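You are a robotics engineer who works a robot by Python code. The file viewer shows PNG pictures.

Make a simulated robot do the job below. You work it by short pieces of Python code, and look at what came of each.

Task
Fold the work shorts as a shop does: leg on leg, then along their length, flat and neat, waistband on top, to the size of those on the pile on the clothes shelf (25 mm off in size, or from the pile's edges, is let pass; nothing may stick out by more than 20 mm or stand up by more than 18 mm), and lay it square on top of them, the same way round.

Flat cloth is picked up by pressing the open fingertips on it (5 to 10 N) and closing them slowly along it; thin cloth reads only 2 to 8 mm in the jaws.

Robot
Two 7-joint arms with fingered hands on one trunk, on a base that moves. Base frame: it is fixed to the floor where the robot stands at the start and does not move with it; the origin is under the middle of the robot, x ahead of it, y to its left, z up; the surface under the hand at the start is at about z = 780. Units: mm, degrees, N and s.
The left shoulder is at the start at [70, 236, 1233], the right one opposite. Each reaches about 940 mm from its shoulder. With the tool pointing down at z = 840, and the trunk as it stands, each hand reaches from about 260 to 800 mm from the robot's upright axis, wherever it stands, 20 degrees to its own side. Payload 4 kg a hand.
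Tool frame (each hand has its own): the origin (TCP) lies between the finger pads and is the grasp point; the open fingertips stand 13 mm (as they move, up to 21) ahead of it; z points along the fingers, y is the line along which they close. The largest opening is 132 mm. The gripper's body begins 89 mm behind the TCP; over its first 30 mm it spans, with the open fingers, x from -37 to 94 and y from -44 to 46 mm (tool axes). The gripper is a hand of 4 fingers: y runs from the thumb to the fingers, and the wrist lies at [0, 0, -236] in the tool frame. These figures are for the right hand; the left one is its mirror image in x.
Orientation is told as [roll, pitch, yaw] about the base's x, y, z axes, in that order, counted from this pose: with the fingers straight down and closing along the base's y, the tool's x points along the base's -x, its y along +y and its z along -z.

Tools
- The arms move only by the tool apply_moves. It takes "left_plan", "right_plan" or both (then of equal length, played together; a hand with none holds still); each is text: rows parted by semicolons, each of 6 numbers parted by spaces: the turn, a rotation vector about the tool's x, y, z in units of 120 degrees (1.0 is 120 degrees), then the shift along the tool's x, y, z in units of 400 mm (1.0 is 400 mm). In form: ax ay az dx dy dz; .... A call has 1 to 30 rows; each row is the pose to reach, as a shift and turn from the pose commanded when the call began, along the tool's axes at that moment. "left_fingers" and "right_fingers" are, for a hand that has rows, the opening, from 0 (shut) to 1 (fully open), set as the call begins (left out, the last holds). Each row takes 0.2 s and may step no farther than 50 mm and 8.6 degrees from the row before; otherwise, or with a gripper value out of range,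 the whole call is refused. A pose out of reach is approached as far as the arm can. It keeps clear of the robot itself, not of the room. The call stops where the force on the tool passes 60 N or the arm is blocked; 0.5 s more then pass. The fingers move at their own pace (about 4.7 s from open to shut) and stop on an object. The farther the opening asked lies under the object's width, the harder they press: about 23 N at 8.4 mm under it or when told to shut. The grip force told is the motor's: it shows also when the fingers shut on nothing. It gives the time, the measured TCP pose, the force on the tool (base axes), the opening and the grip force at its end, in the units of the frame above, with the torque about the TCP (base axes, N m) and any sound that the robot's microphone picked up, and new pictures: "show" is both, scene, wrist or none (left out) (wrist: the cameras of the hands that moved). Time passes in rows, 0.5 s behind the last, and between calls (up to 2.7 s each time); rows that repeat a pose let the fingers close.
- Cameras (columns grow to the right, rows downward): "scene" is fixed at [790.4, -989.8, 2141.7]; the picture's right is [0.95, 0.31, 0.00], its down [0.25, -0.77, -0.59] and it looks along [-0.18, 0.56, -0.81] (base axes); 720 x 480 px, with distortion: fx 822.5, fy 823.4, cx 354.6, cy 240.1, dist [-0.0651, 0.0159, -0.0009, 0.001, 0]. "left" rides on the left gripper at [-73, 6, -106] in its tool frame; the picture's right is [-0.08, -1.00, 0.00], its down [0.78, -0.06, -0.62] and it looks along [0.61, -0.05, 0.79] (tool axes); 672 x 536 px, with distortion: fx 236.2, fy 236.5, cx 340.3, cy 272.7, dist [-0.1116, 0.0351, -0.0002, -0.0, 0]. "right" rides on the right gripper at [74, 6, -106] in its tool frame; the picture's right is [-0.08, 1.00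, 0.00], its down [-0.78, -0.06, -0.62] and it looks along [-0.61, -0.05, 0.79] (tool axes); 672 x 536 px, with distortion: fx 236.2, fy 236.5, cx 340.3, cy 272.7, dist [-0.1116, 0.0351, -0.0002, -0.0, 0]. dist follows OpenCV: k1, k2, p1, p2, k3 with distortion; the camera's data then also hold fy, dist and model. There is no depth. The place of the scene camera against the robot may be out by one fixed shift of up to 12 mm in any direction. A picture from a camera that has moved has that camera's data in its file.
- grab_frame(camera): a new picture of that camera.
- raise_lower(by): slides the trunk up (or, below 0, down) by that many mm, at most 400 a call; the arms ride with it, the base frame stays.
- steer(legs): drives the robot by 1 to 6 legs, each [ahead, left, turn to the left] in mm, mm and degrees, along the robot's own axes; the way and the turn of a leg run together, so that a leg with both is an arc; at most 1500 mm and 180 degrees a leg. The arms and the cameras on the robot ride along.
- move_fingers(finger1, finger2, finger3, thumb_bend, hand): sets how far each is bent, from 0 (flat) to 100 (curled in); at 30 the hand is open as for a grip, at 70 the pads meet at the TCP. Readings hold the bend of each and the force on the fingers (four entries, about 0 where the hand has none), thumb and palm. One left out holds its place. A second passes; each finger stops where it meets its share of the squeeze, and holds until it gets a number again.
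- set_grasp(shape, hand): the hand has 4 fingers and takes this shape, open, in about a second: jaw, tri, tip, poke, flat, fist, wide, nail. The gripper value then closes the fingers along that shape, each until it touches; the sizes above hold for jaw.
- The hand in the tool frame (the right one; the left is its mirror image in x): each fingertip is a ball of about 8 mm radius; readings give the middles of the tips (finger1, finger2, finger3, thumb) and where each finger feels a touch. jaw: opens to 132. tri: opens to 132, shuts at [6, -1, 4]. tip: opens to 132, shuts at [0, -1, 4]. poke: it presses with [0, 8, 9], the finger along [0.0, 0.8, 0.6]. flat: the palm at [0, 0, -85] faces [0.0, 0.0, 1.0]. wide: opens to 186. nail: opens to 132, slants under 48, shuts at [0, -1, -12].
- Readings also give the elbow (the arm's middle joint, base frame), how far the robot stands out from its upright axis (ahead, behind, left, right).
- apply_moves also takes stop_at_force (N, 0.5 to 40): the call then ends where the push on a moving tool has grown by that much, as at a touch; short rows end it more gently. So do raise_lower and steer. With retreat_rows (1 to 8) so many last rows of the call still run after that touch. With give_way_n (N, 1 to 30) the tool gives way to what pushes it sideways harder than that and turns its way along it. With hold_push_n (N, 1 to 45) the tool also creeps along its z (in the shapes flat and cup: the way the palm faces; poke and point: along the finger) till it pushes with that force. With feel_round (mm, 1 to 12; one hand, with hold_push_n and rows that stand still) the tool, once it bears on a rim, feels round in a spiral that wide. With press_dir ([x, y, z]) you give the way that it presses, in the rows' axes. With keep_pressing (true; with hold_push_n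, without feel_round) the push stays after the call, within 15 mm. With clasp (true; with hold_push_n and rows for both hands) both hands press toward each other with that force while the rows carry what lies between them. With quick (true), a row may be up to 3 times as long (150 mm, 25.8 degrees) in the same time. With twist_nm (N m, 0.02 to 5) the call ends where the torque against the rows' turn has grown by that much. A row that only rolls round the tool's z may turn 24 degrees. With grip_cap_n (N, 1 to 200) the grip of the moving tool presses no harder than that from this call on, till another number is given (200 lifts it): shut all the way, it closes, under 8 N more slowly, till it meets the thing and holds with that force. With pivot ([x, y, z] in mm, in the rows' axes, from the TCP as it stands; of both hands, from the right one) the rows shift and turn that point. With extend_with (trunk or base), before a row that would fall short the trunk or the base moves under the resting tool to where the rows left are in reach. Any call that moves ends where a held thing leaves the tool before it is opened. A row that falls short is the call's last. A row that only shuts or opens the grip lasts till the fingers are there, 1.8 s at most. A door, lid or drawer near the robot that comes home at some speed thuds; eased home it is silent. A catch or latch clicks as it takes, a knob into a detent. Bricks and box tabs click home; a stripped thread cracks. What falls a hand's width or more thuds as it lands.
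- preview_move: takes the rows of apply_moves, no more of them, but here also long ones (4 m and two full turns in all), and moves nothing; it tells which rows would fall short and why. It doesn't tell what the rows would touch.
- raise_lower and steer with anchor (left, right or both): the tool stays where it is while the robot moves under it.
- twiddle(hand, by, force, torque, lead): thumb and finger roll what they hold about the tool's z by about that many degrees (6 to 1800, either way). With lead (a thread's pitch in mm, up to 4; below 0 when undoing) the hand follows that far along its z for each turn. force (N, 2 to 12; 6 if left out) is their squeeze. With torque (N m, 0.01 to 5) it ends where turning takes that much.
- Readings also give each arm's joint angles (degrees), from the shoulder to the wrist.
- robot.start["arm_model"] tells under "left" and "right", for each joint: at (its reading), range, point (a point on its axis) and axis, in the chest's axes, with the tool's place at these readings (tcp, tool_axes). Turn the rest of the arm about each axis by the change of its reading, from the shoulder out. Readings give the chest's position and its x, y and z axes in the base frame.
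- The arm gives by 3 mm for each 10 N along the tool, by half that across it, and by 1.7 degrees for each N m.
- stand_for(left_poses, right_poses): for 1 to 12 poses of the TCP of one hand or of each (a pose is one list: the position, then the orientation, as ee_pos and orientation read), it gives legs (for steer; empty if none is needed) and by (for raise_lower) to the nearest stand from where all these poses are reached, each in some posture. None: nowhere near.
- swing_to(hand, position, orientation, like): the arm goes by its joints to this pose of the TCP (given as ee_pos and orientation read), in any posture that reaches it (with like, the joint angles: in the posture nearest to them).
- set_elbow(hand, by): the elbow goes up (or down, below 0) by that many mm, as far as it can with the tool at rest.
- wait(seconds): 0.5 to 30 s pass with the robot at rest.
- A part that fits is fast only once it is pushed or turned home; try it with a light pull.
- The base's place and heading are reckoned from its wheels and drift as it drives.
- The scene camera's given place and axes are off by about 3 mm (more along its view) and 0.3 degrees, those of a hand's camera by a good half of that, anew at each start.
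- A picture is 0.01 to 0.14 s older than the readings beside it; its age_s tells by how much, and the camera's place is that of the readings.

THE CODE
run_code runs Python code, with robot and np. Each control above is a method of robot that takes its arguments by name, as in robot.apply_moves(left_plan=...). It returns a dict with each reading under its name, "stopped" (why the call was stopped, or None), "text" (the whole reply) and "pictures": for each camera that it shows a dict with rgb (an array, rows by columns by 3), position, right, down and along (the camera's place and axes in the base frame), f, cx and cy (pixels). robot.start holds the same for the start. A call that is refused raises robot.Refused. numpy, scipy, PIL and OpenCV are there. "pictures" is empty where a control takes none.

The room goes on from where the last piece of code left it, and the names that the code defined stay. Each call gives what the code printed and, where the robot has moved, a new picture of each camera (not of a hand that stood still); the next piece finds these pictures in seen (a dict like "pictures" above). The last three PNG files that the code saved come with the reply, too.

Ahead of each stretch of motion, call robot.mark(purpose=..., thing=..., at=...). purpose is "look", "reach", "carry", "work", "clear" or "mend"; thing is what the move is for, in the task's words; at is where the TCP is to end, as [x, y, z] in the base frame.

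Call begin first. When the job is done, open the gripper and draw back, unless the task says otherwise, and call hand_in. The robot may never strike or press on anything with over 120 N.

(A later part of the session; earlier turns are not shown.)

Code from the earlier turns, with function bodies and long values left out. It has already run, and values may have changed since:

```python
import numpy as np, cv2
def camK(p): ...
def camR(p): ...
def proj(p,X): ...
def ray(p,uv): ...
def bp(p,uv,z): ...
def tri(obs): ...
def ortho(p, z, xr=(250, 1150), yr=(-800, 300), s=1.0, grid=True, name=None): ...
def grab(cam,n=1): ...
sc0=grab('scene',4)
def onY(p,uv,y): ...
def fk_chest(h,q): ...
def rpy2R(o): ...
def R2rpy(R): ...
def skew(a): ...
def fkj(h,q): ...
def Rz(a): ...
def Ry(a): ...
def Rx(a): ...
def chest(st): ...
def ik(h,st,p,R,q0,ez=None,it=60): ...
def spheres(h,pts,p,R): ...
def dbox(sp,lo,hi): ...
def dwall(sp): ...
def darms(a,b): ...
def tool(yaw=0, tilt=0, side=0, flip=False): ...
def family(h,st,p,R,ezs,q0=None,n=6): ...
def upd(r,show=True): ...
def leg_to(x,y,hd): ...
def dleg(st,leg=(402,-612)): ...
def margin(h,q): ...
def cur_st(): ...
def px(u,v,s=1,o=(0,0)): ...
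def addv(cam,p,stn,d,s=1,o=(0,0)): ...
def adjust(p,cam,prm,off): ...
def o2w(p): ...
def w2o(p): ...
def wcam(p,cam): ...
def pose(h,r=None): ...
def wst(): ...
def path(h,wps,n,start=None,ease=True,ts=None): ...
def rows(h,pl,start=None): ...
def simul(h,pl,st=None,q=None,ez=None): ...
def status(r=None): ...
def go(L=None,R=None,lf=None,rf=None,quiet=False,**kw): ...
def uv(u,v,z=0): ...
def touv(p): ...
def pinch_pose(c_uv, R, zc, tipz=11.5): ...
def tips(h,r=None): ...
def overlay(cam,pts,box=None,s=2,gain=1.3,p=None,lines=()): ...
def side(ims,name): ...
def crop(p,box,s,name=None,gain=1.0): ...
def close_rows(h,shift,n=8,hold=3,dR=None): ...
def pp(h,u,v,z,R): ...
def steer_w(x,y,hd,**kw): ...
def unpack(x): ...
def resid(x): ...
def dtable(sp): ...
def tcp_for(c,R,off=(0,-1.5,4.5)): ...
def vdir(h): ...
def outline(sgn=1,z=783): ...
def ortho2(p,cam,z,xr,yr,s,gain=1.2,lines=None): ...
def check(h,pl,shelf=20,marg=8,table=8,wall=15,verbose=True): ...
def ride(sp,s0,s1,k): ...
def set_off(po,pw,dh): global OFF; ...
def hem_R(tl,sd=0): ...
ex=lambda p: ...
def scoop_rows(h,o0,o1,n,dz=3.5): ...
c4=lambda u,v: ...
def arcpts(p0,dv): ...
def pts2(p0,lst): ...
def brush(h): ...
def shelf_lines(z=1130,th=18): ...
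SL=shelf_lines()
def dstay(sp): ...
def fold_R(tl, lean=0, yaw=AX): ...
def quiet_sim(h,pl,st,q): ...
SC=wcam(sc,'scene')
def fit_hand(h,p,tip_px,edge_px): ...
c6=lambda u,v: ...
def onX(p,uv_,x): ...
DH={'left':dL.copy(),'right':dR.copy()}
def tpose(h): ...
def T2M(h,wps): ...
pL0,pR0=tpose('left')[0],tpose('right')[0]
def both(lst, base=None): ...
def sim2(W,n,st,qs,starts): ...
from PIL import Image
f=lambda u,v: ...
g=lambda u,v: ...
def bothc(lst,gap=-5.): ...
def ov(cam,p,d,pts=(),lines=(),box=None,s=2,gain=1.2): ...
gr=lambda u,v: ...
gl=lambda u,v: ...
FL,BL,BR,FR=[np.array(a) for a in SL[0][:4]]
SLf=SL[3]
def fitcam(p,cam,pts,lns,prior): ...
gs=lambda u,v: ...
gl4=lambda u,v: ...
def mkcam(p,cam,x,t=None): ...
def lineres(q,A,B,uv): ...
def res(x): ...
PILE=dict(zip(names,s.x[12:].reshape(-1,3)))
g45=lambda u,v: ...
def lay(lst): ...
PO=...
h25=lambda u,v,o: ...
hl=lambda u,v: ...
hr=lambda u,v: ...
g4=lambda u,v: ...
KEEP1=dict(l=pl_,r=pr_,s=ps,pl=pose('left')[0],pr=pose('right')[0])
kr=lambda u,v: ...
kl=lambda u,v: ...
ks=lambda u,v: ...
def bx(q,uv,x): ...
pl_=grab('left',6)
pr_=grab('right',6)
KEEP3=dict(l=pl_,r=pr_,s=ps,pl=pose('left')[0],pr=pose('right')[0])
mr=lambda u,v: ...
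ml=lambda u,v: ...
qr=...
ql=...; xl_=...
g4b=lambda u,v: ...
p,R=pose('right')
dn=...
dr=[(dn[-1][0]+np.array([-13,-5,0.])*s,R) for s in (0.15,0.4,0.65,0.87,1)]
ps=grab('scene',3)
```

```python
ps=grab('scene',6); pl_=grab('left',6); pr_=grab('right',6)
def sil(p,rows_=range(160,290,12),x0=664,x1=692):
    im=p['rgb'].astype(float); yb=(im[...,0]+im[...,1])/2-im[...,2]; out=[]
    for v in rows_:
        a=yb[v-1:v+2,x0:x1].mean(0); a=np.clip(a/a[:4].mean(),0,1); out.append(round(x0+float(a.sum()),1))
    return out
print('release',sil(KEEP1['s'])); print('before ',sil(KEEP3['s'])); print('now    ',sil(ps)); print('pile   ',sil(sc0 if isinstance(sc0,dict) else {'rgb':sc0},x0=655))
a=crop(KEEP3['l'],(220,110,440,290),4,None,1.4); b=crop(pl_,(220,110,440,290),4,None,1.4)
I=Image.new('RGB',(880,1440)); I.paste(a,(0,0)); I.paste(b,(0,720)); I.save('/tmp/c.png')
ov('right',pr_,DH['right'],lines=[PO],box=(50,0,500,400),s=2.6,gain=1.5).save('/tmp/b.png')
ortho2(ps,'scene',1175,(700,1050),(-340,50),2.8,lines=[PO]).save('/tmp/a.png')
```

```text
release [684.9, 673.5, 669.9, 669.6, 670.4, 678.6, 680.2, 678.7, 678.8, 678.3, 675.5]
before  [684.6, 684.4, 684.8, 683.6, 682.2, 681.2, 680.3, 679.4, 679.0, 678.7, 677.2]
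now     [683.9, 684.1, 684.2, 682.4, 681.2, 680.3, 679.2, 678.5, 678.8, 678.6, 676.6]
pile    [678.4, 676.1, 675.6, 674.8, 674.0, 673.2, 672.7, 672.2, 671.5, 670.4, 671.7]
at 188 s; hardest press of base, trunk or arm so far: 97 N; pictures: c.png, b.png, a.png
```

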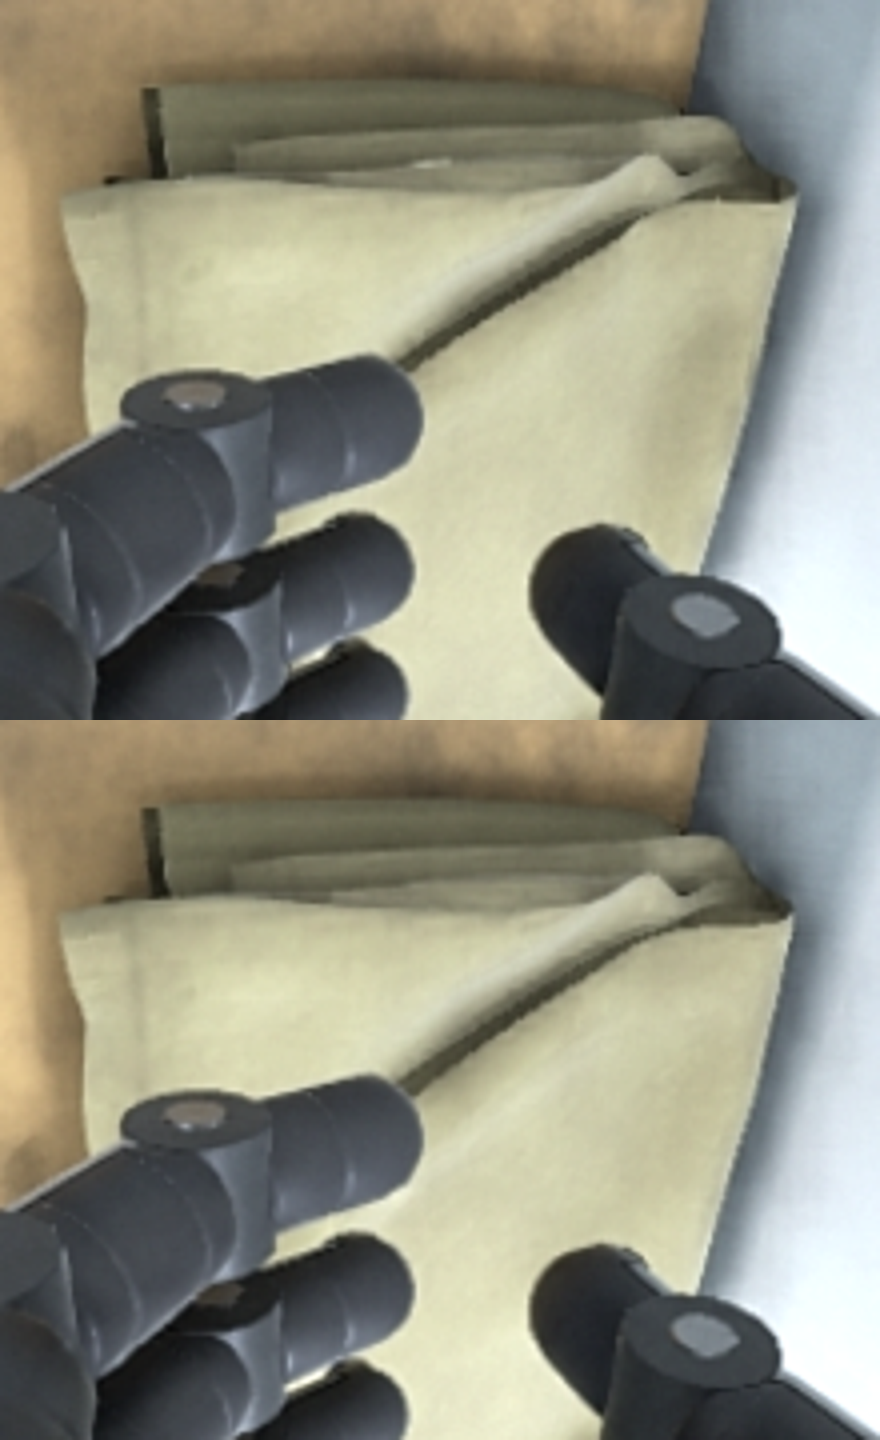

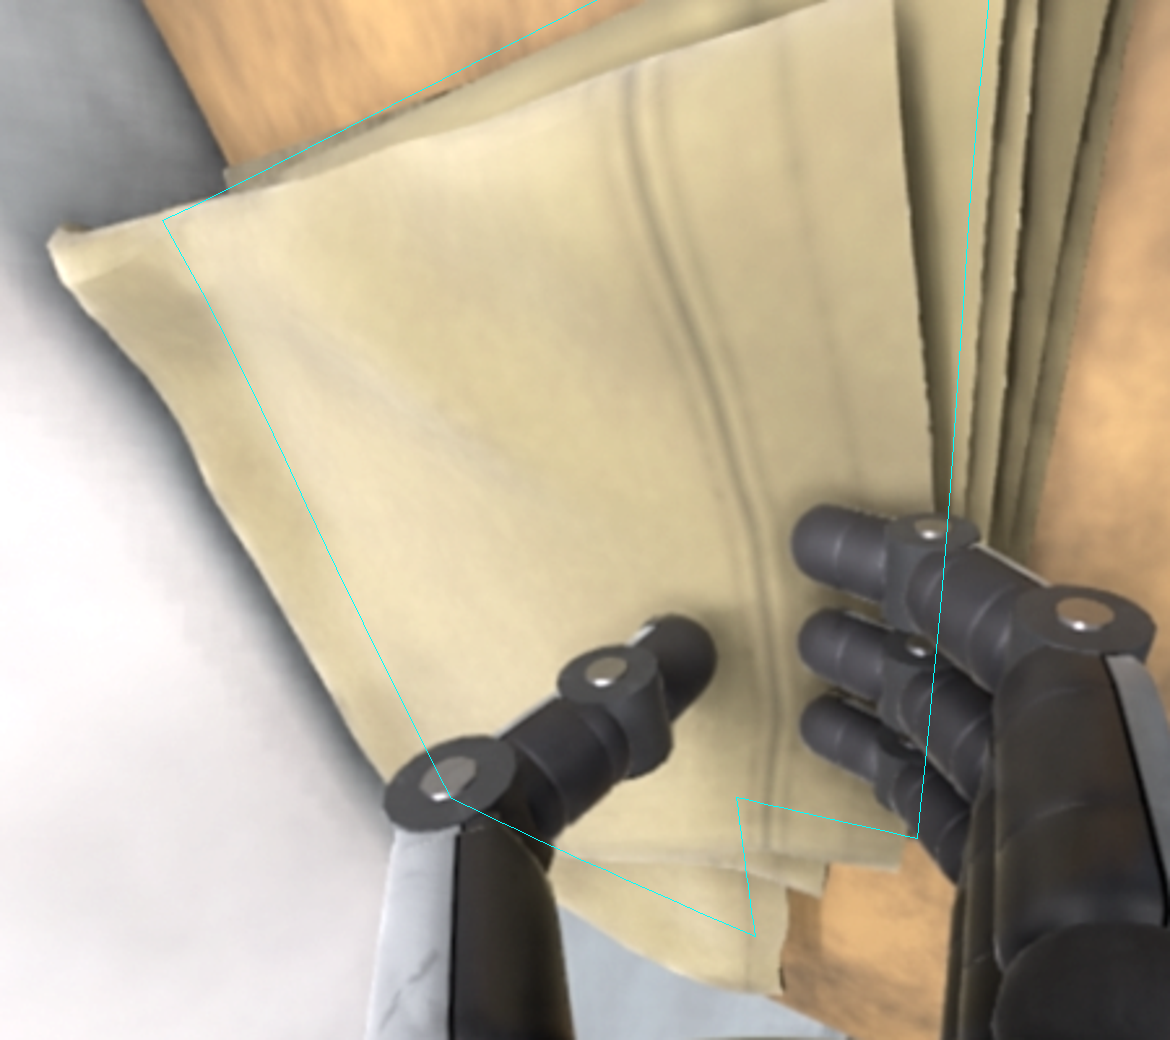

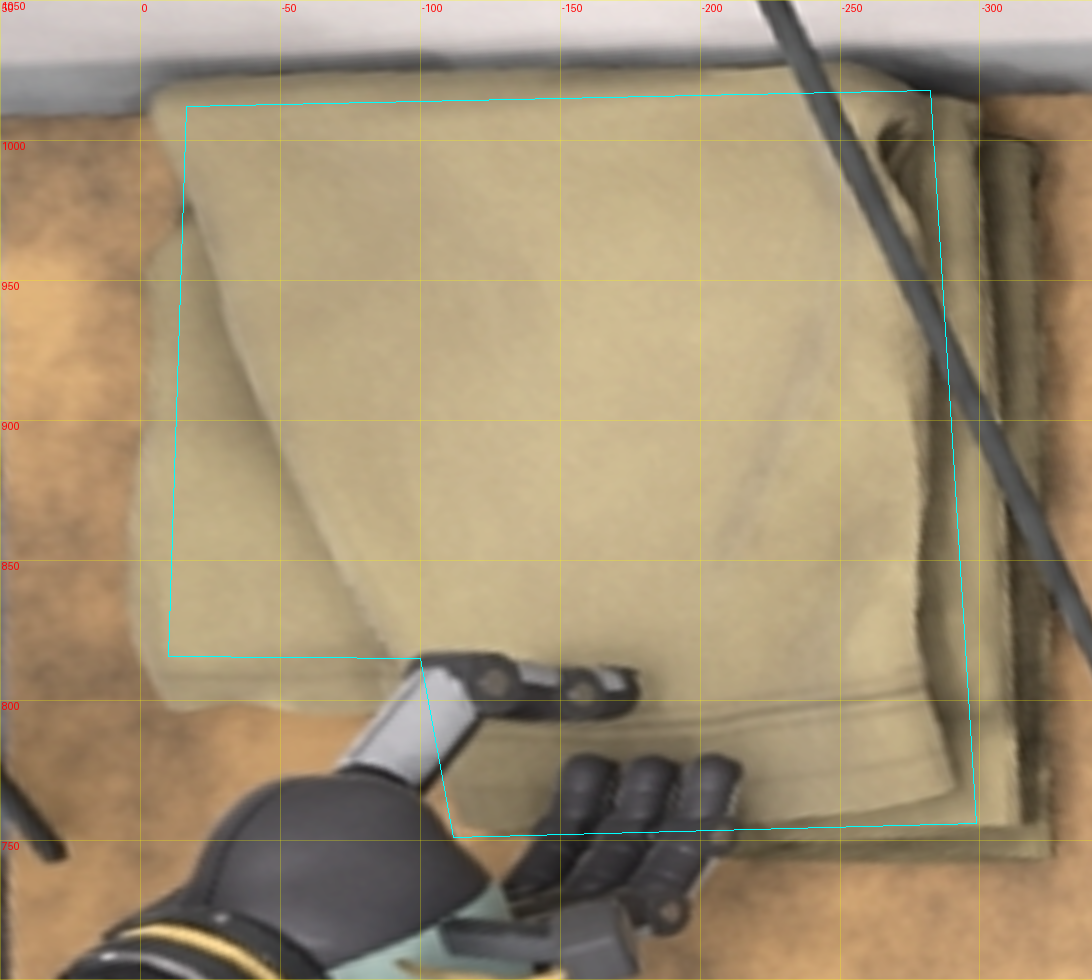

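```python
def camat(cam,p_now,ptrue,Rtrue):
    q=wcam(p_now,cam); t,R=pose(cam); A=Rtrue@R.T; o=dict(q); o['position']=ptrue+A@(q['position']-t)
    for k in ('right','down','along'): o[k]=A@q[k]
    return o
cl=camat('left',pl_,pL0,fold_R(58,-5)); cr=camat('right',pr_,pR0,fold_R(58,-5))
def by_(q,uv,y):
    d=ray(q,uv); return q['position']+d*((y-q['position'][1])/d[:,1])[:,None]
print('left end',by_(cl,np.array([(418,322),(425,312),(445,324),(470,322),(495,312),(505,283),(470,303),(520,262)])/1.5,-9).round().tolist())
for y in (-278,-265): print('right end',y,by_(cr,np.array([(520,173),(545,185),(560,215),(470,200),(410,262),(460,195)])/1.5,y).round().tolist())
# heights of the cloth under the thumbs in the table pictures
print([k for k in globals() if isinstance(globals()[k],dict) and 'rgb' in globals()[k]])
```

```text
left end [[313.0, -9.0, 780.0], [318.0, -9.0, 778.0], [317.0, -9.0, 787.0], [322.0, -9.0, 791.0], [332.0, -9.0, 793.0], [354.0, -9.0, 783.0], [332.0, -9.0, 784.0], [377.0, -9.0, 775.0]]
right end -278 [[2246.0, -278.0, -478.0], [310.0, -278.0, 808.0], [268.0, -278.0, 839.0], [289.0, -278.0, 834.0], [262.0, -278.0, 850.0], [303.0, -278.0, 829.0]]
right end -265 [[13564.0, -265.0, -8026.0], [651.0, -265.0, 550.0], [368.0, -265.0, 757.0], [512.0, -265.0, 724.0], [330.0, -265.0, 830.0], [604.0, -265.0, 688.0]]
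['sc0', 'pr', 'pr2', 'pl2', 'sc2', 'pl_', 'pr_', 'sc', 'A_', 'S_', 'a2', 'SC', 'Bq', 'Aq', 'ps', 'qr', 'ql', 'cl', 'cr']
at 188 s; hardest press of base, trunk or arm so far: 97 N; pictures: none, as the robot has not moved
```

```python
KEEP4=dict(l=pl_,r=pr_,s=ps)
p,R=pose('right'); pd=[float(v) for v in R.T@np.array([0,0,-1.])]
pl=[(p+np.array([-7.5,-1,0.])*s,R) for s in (0.1,0.35,0.6,0.85,1)]
r=go(None,pl,hold_push_n=3.5,press_dir=pd)
print(tpose('right')[0])
ps=grab('scene',6); pl_=grab('left',6)
print('before ',sil(KEEP3['s'])); print('pull 1 ',sil(KEEP4['s'])); print('now    ',sil(ps))
a=crop(KEEP4['l'],(220,110,440,290),4,None,1.4); b=crop(pl_,(220,110,440,290),4,None,1.4)
I=Image.new('RGB',(880,1440)); I.paste(a,(0,0)); I.paste(b,(0,720)); I.save('/tmp/c.png')
crop(ps,(440,100,720,340),4,None,1.25).save('/tmp/a.png')
```

```text
t 189.3 stopped: None stance [ 232.9 -239.5    2.  1454.3]
  left [ 800.7   -6.2 1299. ] rpy [-36.1   4.2  88.5] F [0.0, -0.1, -0.3] open 16.2 grip 0.2 elbow [ 477.  258. 1599.] shelf 177 q [ 131.   51. -119.  126.  -62.  -11.  -20.]
      tips [[-23.2, 16.3, 5.0], [-0.4, 16.1, 5.4], [22.7, 16.5, 5.2], [0.0, -17.5, 3.1]] ff [0.1, 0.0, 0.0, 0.0, 0.1, 0.1]
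  right [ 775.9 -178.7 1187.9] rpy [-29.7   1.5  90.2] F [1.2, -0.5, 1.8] open 15.1 grip 0.0 elbow [ 631. -429. 1581.] shelf 70 q [ 113.   -0. -112.  104.  -72.  -11.   15.]
      tips [[22.8, 15.2, 4.8], [-0.6, 16.5, 6.0], [-22.8, 15.9, 4.8], [-0.6, -17.1, 2.9]] ff [0.1, 0.0, 0.1, 0.0, 0.0, 0.0]
   >> ["right joints allow a turn about the tool's z of: [160.0, -200.0]", 'hardest press of base, trunk or arm so far: 97 N', 'stops so far: 1']
[ 774.8 -183.7 1185.7]
before  [684.6, 684.4, 684.8, 683.6, 682.2, 681.2, 680.3, 679.4, 679.0, 678.7, 677.2]
pull 1  [683.9, 684.1, 684.2, 682.4, 681.2, 680.3, 679.2, 678.5, 678.8, 678.6, 676.6]
now     [683.6, 684.0, 684.1, 682.4, 680.9, 679.7, 678.7, 678.3, 678.6, 678.4, 677.0]
at 189 s; hardest press of base, trunk or arm so far: 97 N; pictures: scene, right, c.png, a.png
```

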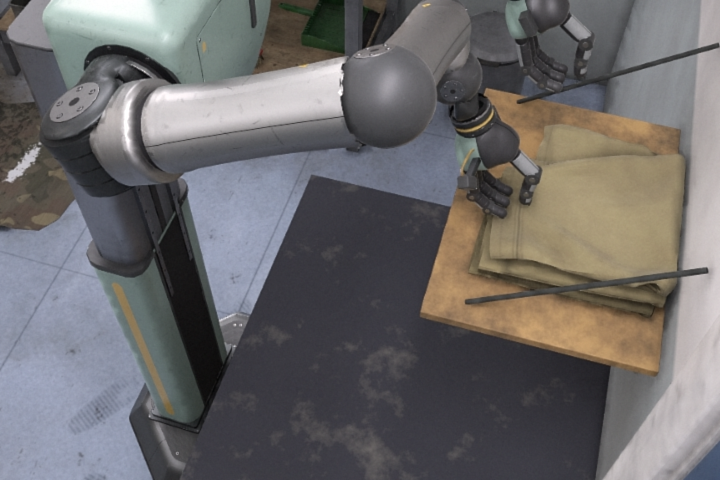

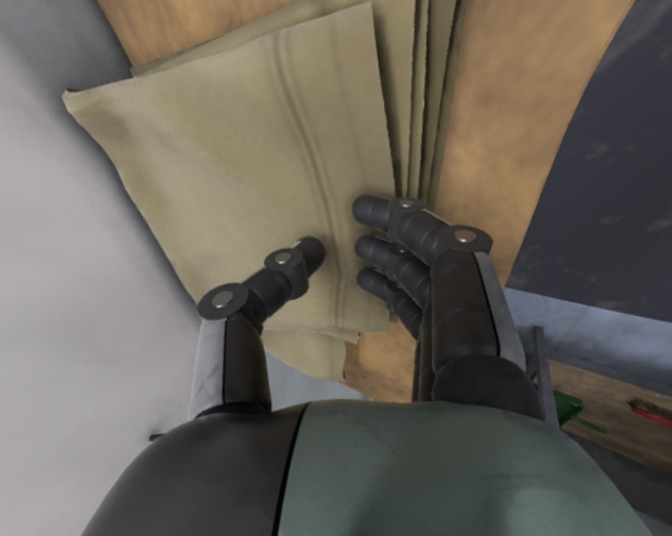

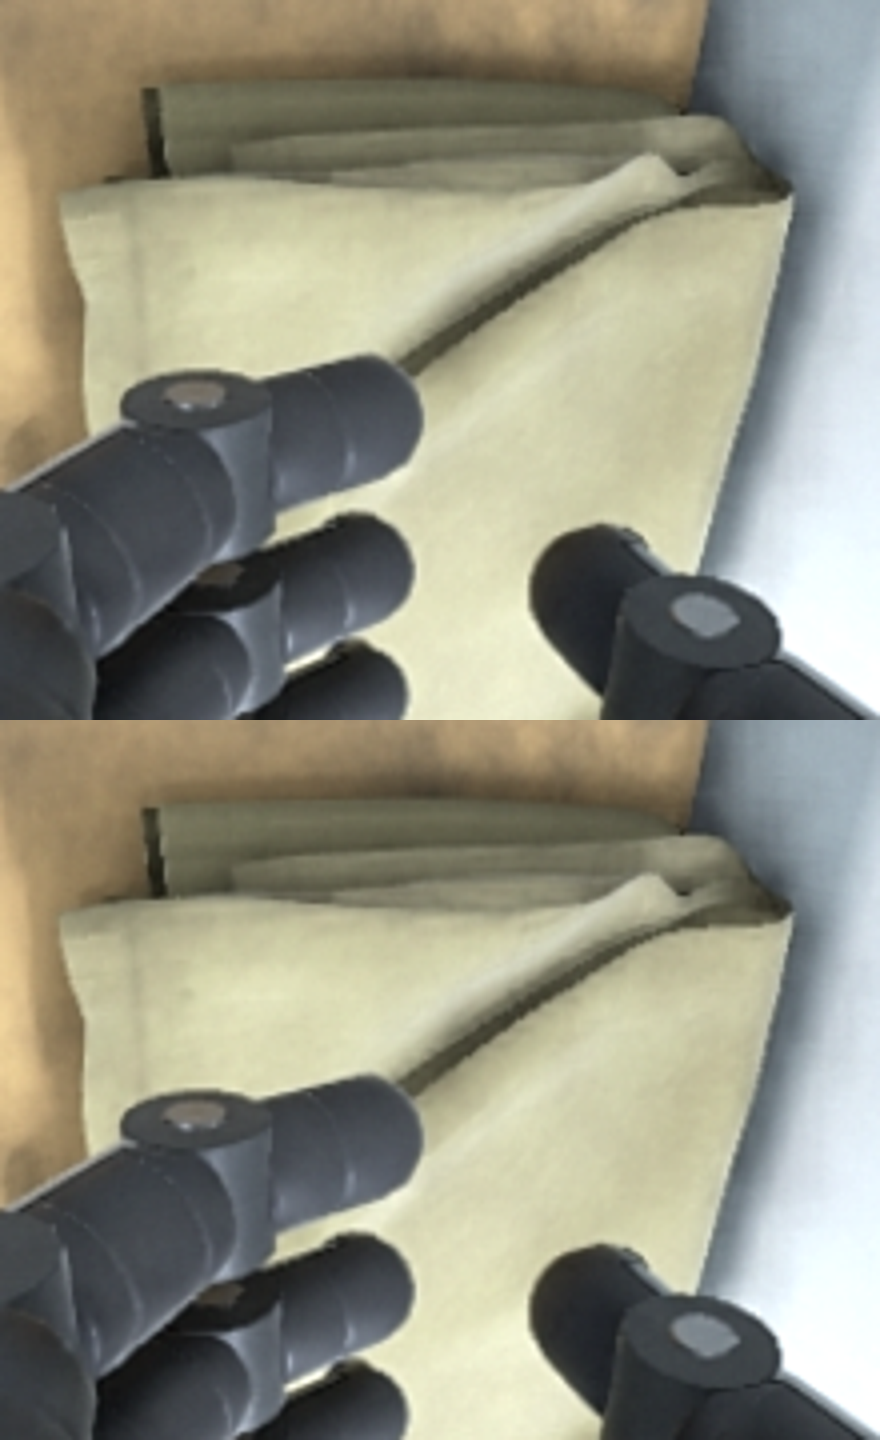

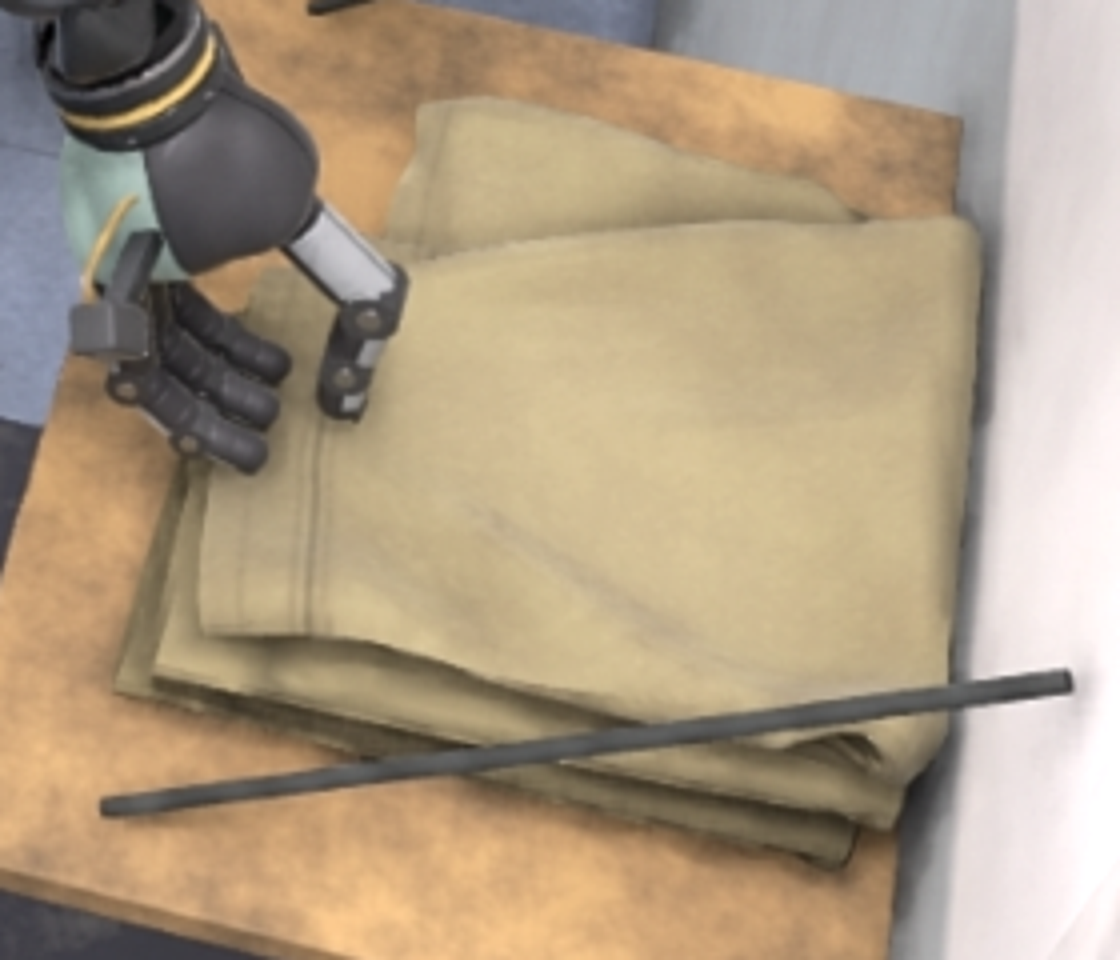

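```python
for y in (-275,-250): print('table, right end from left cam',y,by_(cl,np.array([(452,590),(465,615),(485,621),(505,619),(520,608),(535,560),(548,520),(565,485)])/1.5,y)[:,[0,2]].round().tolist())
pr_=grab('right',6)
ov('right',pr_,DH['right'],lines=SL+[PO],box=(40,0,520,400),s=2.5,gain=1.6).save('/tmp/b.png')
crop(ps,(630,250,690,320),14,None,1.5).save('/tmp/a.png')
print(wcam(pr_,'right')['position']+DH['right'])
```

```text
table, right end from left cam -275 [[340.0, 765.0], [330.0, 786.0], [335.0, 803.0], [346.0, 815.0], [360.0, 821.0], [405.0, 810.0], [450.0, 800.0], [500.0, 795.0]]
table, right end from left cam -250 [[332.0, 771.0], [323.0, 791.0], [328.0, 806.0], [338.0, 818.0], [351.0, 823.0], [392.0, 813.0], [434.0, 804.0], [480.0, 799.0]]
[ 718.9 -252.3 1278.5]
at 189 s; hardest press of base, trunk or arm so far: 97 N; pictures: b.png, a.png
```

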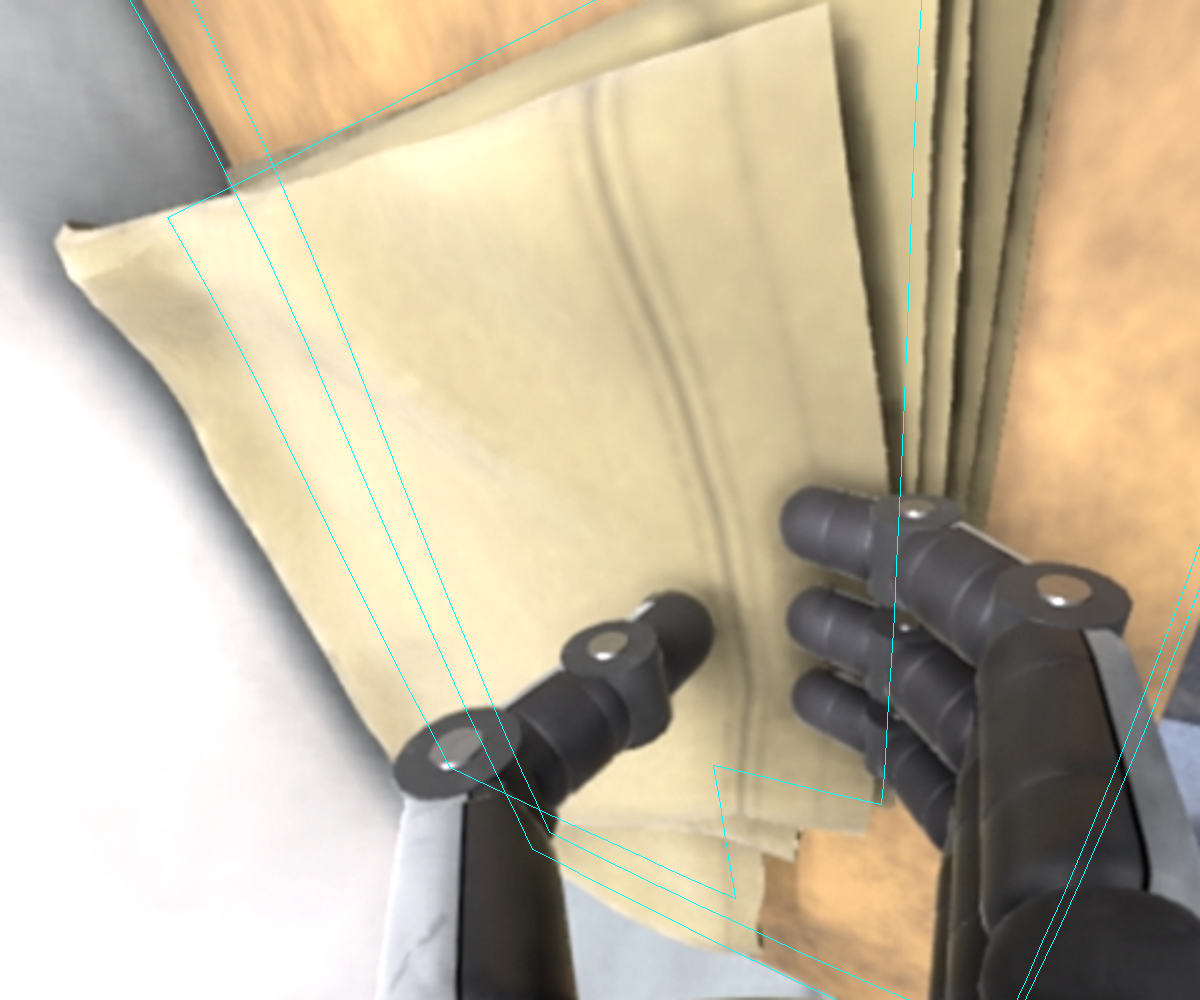

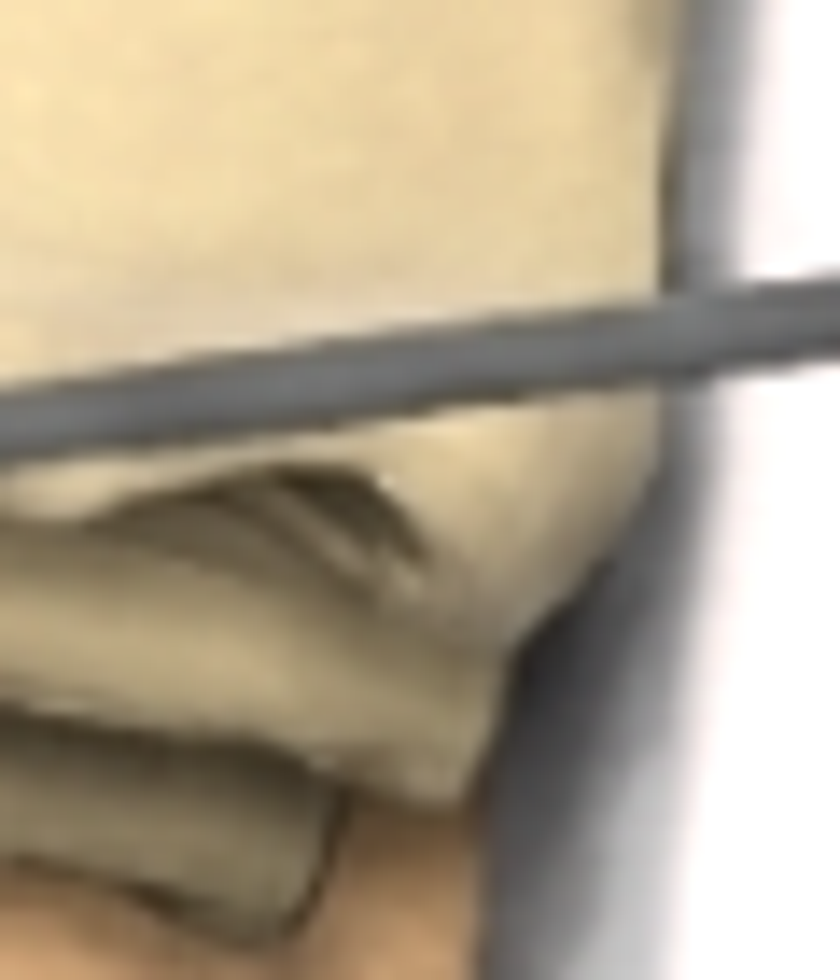

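```python
nr=lambda u,v:(np.array([u,v],float)+0.5)/2.5-0.5+[40,0]
WF=(PILE['waistR'],np.array([751,-112,1157.]))
xr_,qr=fitcam(pr_,'right',[],[((BL,BR),nr(139,3)),((BL,BR),nr(226,158)),(WF,nr(936,5)),(WF,nr(918,480)),((FL,FR),nr(1197,553)),((FL,FR),nr(1158,715)),((FL,BL),nr(810,990))],DH['right'])
for q,nm in ((qr,'fit'),(mkcam(pr_,'right',np.r_[DH['right'],0,0,0]),'DH')):
    for x in (1000,1010): print(nm,x,bx(q,[nr(*a) for a in [(56,242),(75,285),(160,368),(215,470),(300,615),(393,760)]],x)[:,1:].round().tolist())
    print(nm,'shelf back edge z at x=BL-BR',bx(q,[nr(139,3),nr(226,158)],1027.5).round().tolist())
```

```text
right [  1.3 -19.4   4.8  -0.2   1.   -0.9] [-0.5 -0.2 -0.4 -1.1 -3.4  2.1 -0.3  0.2 -1.   1.7 -0.4  2.  -0.9]
fit 1000 [[-291.0, 1200.0], [-281.0, 1203.0], [-259.0, 1196.0], [-226.0, 1198.0], [-163.0, 1197.0], [-75.0, 1194.0]]
fit 1010 [[-292.0, 1197.0], [-282.0, 1200.0], [-259.0, 1193.0], [-224.0, 1195.0], [-159.0, 1194.0], [-68.0, 1190.0]]
fit shelf back edge z at x=BL-BR [[1028.0, -352.0, 1131.0], [1028.0, -320.0, 1130.0]]
DH 1000 [[-273.0, 1197.0], [-263.0, 1199.0], [-241.0, 1193.0], [-207.0, 1194.0], [-144.0, 1193.0], [-54.0, 1190.0]]
DH 1010 [[-274.0, 1194.0], [-264.0, 1196.0], [-241.0, 1189.0], [-206.0, 1191.0], [-140.0, 1190.0], [-47.0, 1186.0]]
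DH shelf back edge z at x=BL-BR [[1028.0, -333.0, 1128.0], [1028.0, -301.0, 1127.0]]
at 189 s; hardest press of base, trunk or arm so far: 97 N; pictures: none, as the robot has not moved
```

```python
import cv2
from scipy.ndimage import gaussian_filter, map_coordinates
ps=grab('scene',10); pl_=grab('left',10); pr_=grab('right',10)
ql=mkcam(pl_,'left',xl_)
l4=lambda u,v:(np.array([u,v],float)+0.5)/4-0.5+[220,110]
Lp=[l4(*a) for a in [(415,368),(480,322),(560,266),(620,226),(680,206)]]
Sp=[g4b(*a) for a in [(430,260),(500,246),(560,236),(650,225),(740,219),(820,222),(880,223),(950,216)]]
for z in (1170,1176,1182,1188,1194):
    a=bp(ql,Lp,z); b=bp(SC,Sp,z); print(z,[ (int(p[0]),round(float(p[1]-np.interp(p[0],b[:,0],b[:,1])),1)) for p in a])
def warp(q,z,xr=(770,1030),yr=(-290,0)):
    Xg,Yg=np.meshgrid(np.arange(xr[1],xr[0],-1.),np.arange(yr[1],yr[0],-1.),indexing='ij')
    uv=proj(q,np.c_[Xg.ravel(),Yg.ravel(),np.full(Xg.size,z)]); g=q['rgb'].astype(float).mean(2)
    return map_coordinates(g,[uv[:,1],uv[:,0]],order=1).reshape(Xg.shape)
qs_=dict(SC); qs_['rgb']=ps['rgb']; qr3=mkcam(KEEP3['r'],'right',np.r_[DH['right'],0,0,0],KEEP3['pr']); qr=mkcam(pr_,'right',np.r_[DH['right'],0,0,0])
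def hp(a): a=np.log(a+5); return gaussian_filter(a,1.5)-gaussian_filter(a,8)
ims=[np.clip(128+hp(warp(q,1180))*4000,0,255) for q in (qs_,qr,ql)]
Image.fromarray(np.hstack(ims).astype(np.uint8)).resize((290*3*2,260*2)).save('/tmp/a.png')
```

```text
1170 [(886, -17.4), (908, -17.4), (936, -15.4), (958, -11.8), (983, -15.7)]
1176 [(882, -6.3), (904, -6.6), (931, -5.2), (952, -1.8), (976, -5.4)]
1182 [(878, 4.8), (899, 4.2), (925, 5.1), (946, 8.2), (969, 4.9)]
1188 [(874, 16.0), (894, 15.1), (920, 15.9), (940, 18.2), (963, 15.2)]
1194 [(870, 27.1), (890, 26.1), (915, 26.7), (934, 28.2), (956, 25.4)]
at 189 s; hardest press of base, trunk or arm so far: 97 N; pictures: a.png
```

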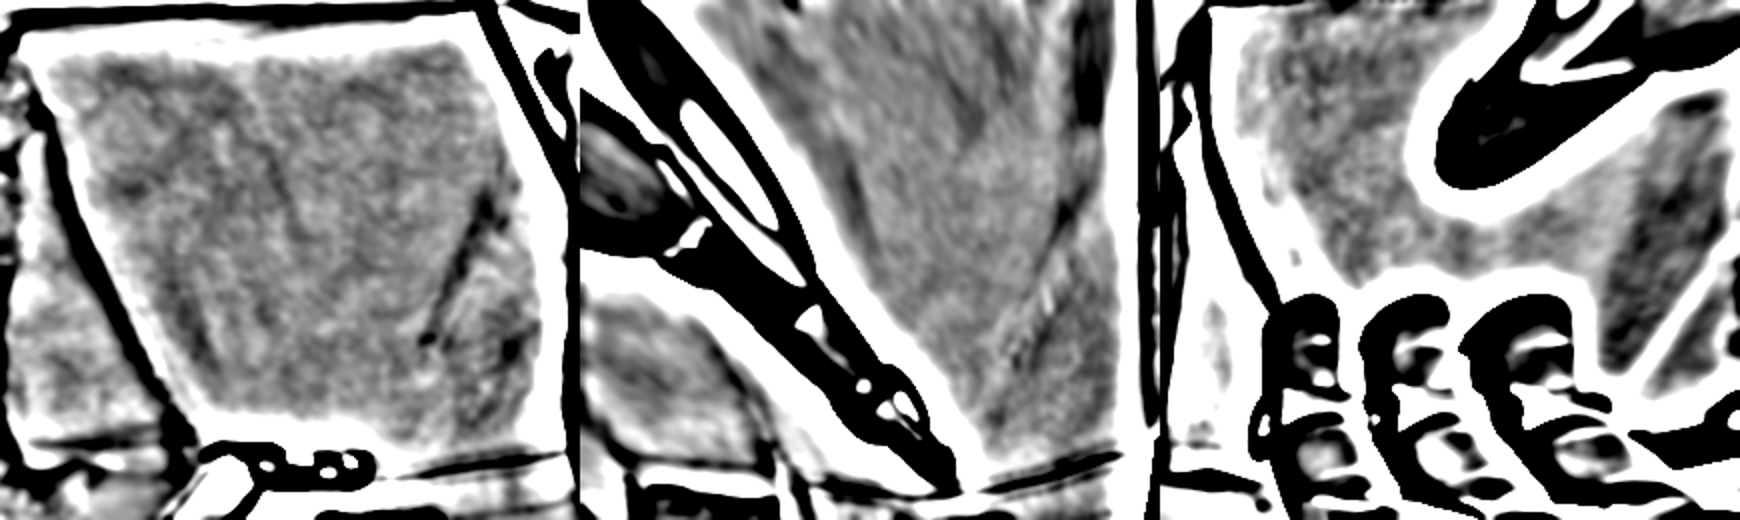

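```python
KEEP5=dict(l=pl_,r=pr_,s=ps,pr=pose('right')[0])
p,R=tpose('right'); Rz0=fold_R(30,0,1.5)
wp=[(p+[2,-4,16],R),(np.array([788,-225,1212.]),Rz0),(np.array([797,-256,1204.]),Rz0)]
pl=path('right',T2M('right',wp),7)
ok,o=check('right',pl+[(pl[-1][0]+[-16,-3,-22],Rz0)]); print([int(dstay(x['sp']+np.r_[DH['right'],0])) for x in o])
robot.mark(purpose="reach",thing="waistband of the work shorts",at=[float(v) for v in w2o([797,-256,1186])])
r=go(None,pl,quiet=True)
p,R=pose('right'); r=go(None,path('right',[(p+[0,0,-26.],R)],6,ease=False),stop_at_force=7)
print(tpose('right')[0])
crop(grab('scene',3),(440,100,720,340),4,None,1.25).save('/tmp/a.png')
```

```text
right err 0 shelf 66 wall 216 table 420 end q [ 113.   13. -115.  114.  -68.  -16.   10.] elbow [ 634. -510. 1581.]
   joint margin 12 elbow z [1586, 1595, 1591]
[141, 141, 131, 116, 103, 91, 81, 73]
   >> ["right joints allow a turn about the tool's z of: [170.0, -190.0]", 'hardest press of base, trunk or arm so far: 97 N', 'stops so far: 1']
t 193.0 stopped: stopped in row 6 (right hand): the force on the tool changed by as much as was asked; the commanded pose now lies on the row's line, as far along as the tool got stance [ 232.9 -239.5    2.  1453.9]
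  left [ 800.8   -6.2 1298.7] rpy [-36.1   4.2  88.5] F [0.1, -0.1, -0.3] open 16.2 grip 0.0 elbow [ 477.  258. 1599.] shelf 177 q [ 131.   51. -119.  126.  -62.  -10.  -20.]
      tips [[-23.2, 16.3, 5.0], [-0.4, 16.1, 5.4], [22.7, 16.5, 5.2], [0.0, -17.5, 3.1]] ff [0.1, 0.1, 0.0, 0.0, 0.0, 0.0]
  right [ 798.  -251.1 1188.2] rpy [-30.    0.1  91.6] F [0.2, -0.6, 4.4] open 15.3 grip 0.1 elbow [ 628. -508. 1589.] shelf 70 q [ 115.   12. -117.  112.  -66.  -14.    8.]
      tips [[22.9, 16.0, 4.8], [-0.3, 15.7, 4.6], [-22.9, 15.1, 4.3], [-0.6, -17.1, 2.9]] ff [0.1, 0.1, 0.0, 0.0, 0.0, 0.0]
   >> ["right joints allow a turn about the tool's z of: [170.0, -190.0]", 'hardest press of base, trunk or arm so far: 97 N', 'stops so far: 1', "stopped in row 6 (right hand): the force on the tool changed by as much as was asked; the commanded pose now lies on the row's line, as far along as the tool got"]
[ 796.9 -256.1 1186. ]
at 193 s; hardest press of base, trunk or arm so far: 97 N; pictures: scene, right, a.png
```

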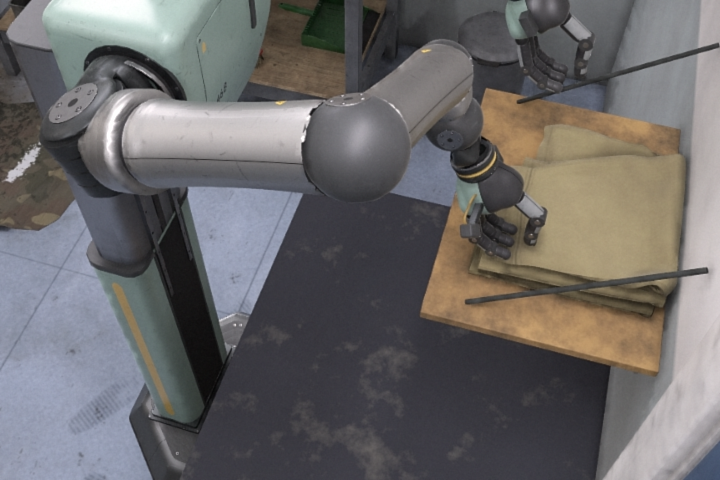

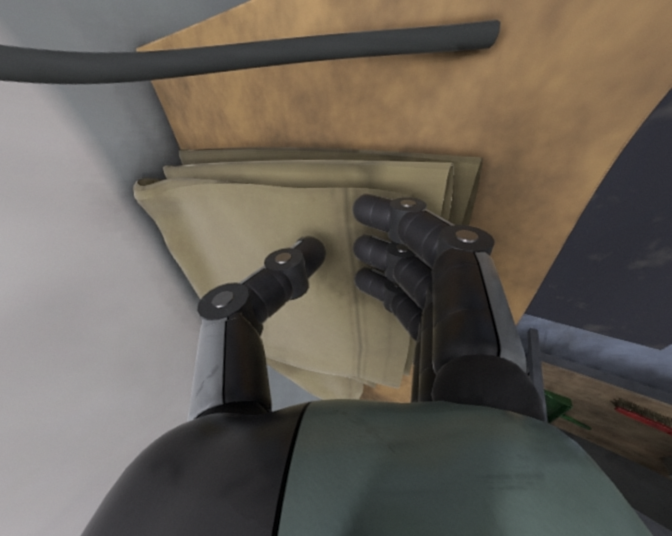

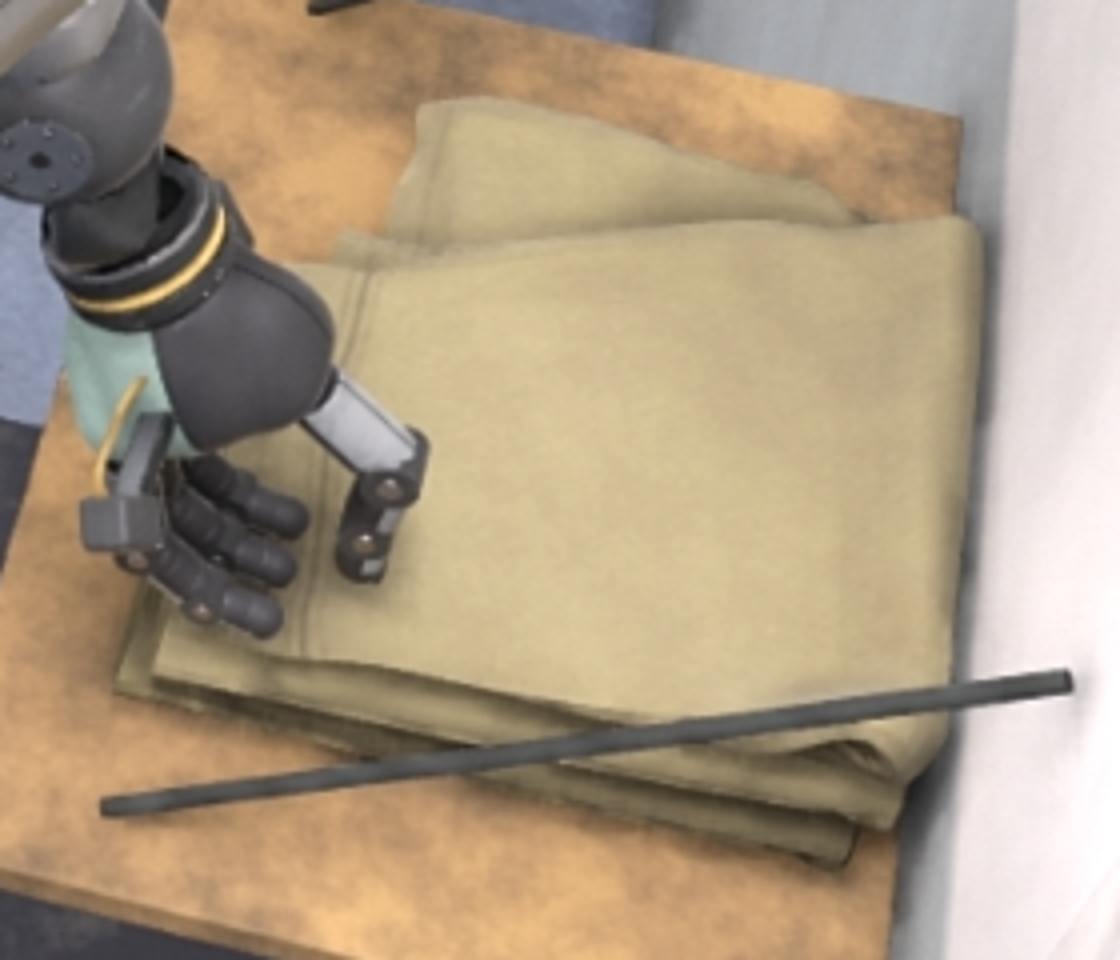

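```python
KEEP6=dict(l=grab('left',6),r=grab('right',6),s=grab('scene',6),pr=pose('right')[0])
p,R=pose('right'); pd=[float(v) for v in R.T@np.array([0,0,-1.])]
pl=[(p+np.array([-16,-2,0.])*s,R) for s in (0,0.05,0.2,0.38,0.56,0.74,0.9,1)]
robot.mark(purpose="work",thing="waistband of the work shorts",at=[float(v) for v in w2o([781,-258,1185])])
r=go(None,pl,hold_push_n=8,press_dir=pd)
print(tpose('right')[0])
ps=grab('scene',6); pl_=grab('left',6)
print('before ',sil(KEEP6['s'])); print('now    ',sil(ps))
a=crop(KEEP6['s'],(460,120,700,330),3,None,1.25); b=crop(ps,(460,120,700,330),3,None,1.25)
I=Image.new('RGB',(1440,630)); I.paste(a,(0,0)); I.paste(b,(720,0)); I.save('/tmp/a.png')
```

```text
t 195.1 stopped: None stance [ 232.9 -239.5    2.  1453.9]
  left [ 800.4   -6.1 1299.1] rpy [-36.1   4.2  88.5] F [-0.1, -0.2, -0.2] open 16.2 grip 0.2 elbow [ 477.  258. 1599.] shelf 177 q [ 131.   51. -119.  126.  -62.  -10.  -20.]
      tips [[-23.2, 16.3, 5.0], [-0.4, 16.1, 5.4], [22.7, 16.5, 5.2], [0.0, -17.5, 3.1]] ff [0.0, 0.1, 0.0, 0.0, 0.0, 0.0]
  right [ 783.3 -252.8 1186.6] rpy [-30.3  -0.1  91.5] F [3.6, -0.4, 7.0] open 15.5 grip 0.0 elbow [ 628. -509. 1590.] shelf 68 q [ 115.   13. -116.  115.  -67.  -16.   11.]
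      tips [[22.9, 16.0, 4.8], [0.1, 15.9, 5.0], [-23.5, 15.5, 5.0], [-0.6, -17.1, 2.9]] ff [0.0, 0.0, 0.0, 0.1, 0.0, 0.1]
   >> ["right joints allow a turn about the tool's z of: [160.0, -190.0]", 'hardest press of base, trunk or arm so far: 97 N', 'stops so far: 1']
[ 782.2 -257.8 1184.4]
before  [684.1, 684.2, 684.6, 683.2, 681.8, 680.6, 679.6, 678.6, 678.7, 678.5, 676.9]
now     [683.4, 684.0, 683.4, 681.4, 679.7, 678.9, 678.1, 677.6, 677.5, 676.8, 676.7]
at 195 s; hardest press of base, trunk or arm so far: 97 N; pictures: scene, right, a.png
```

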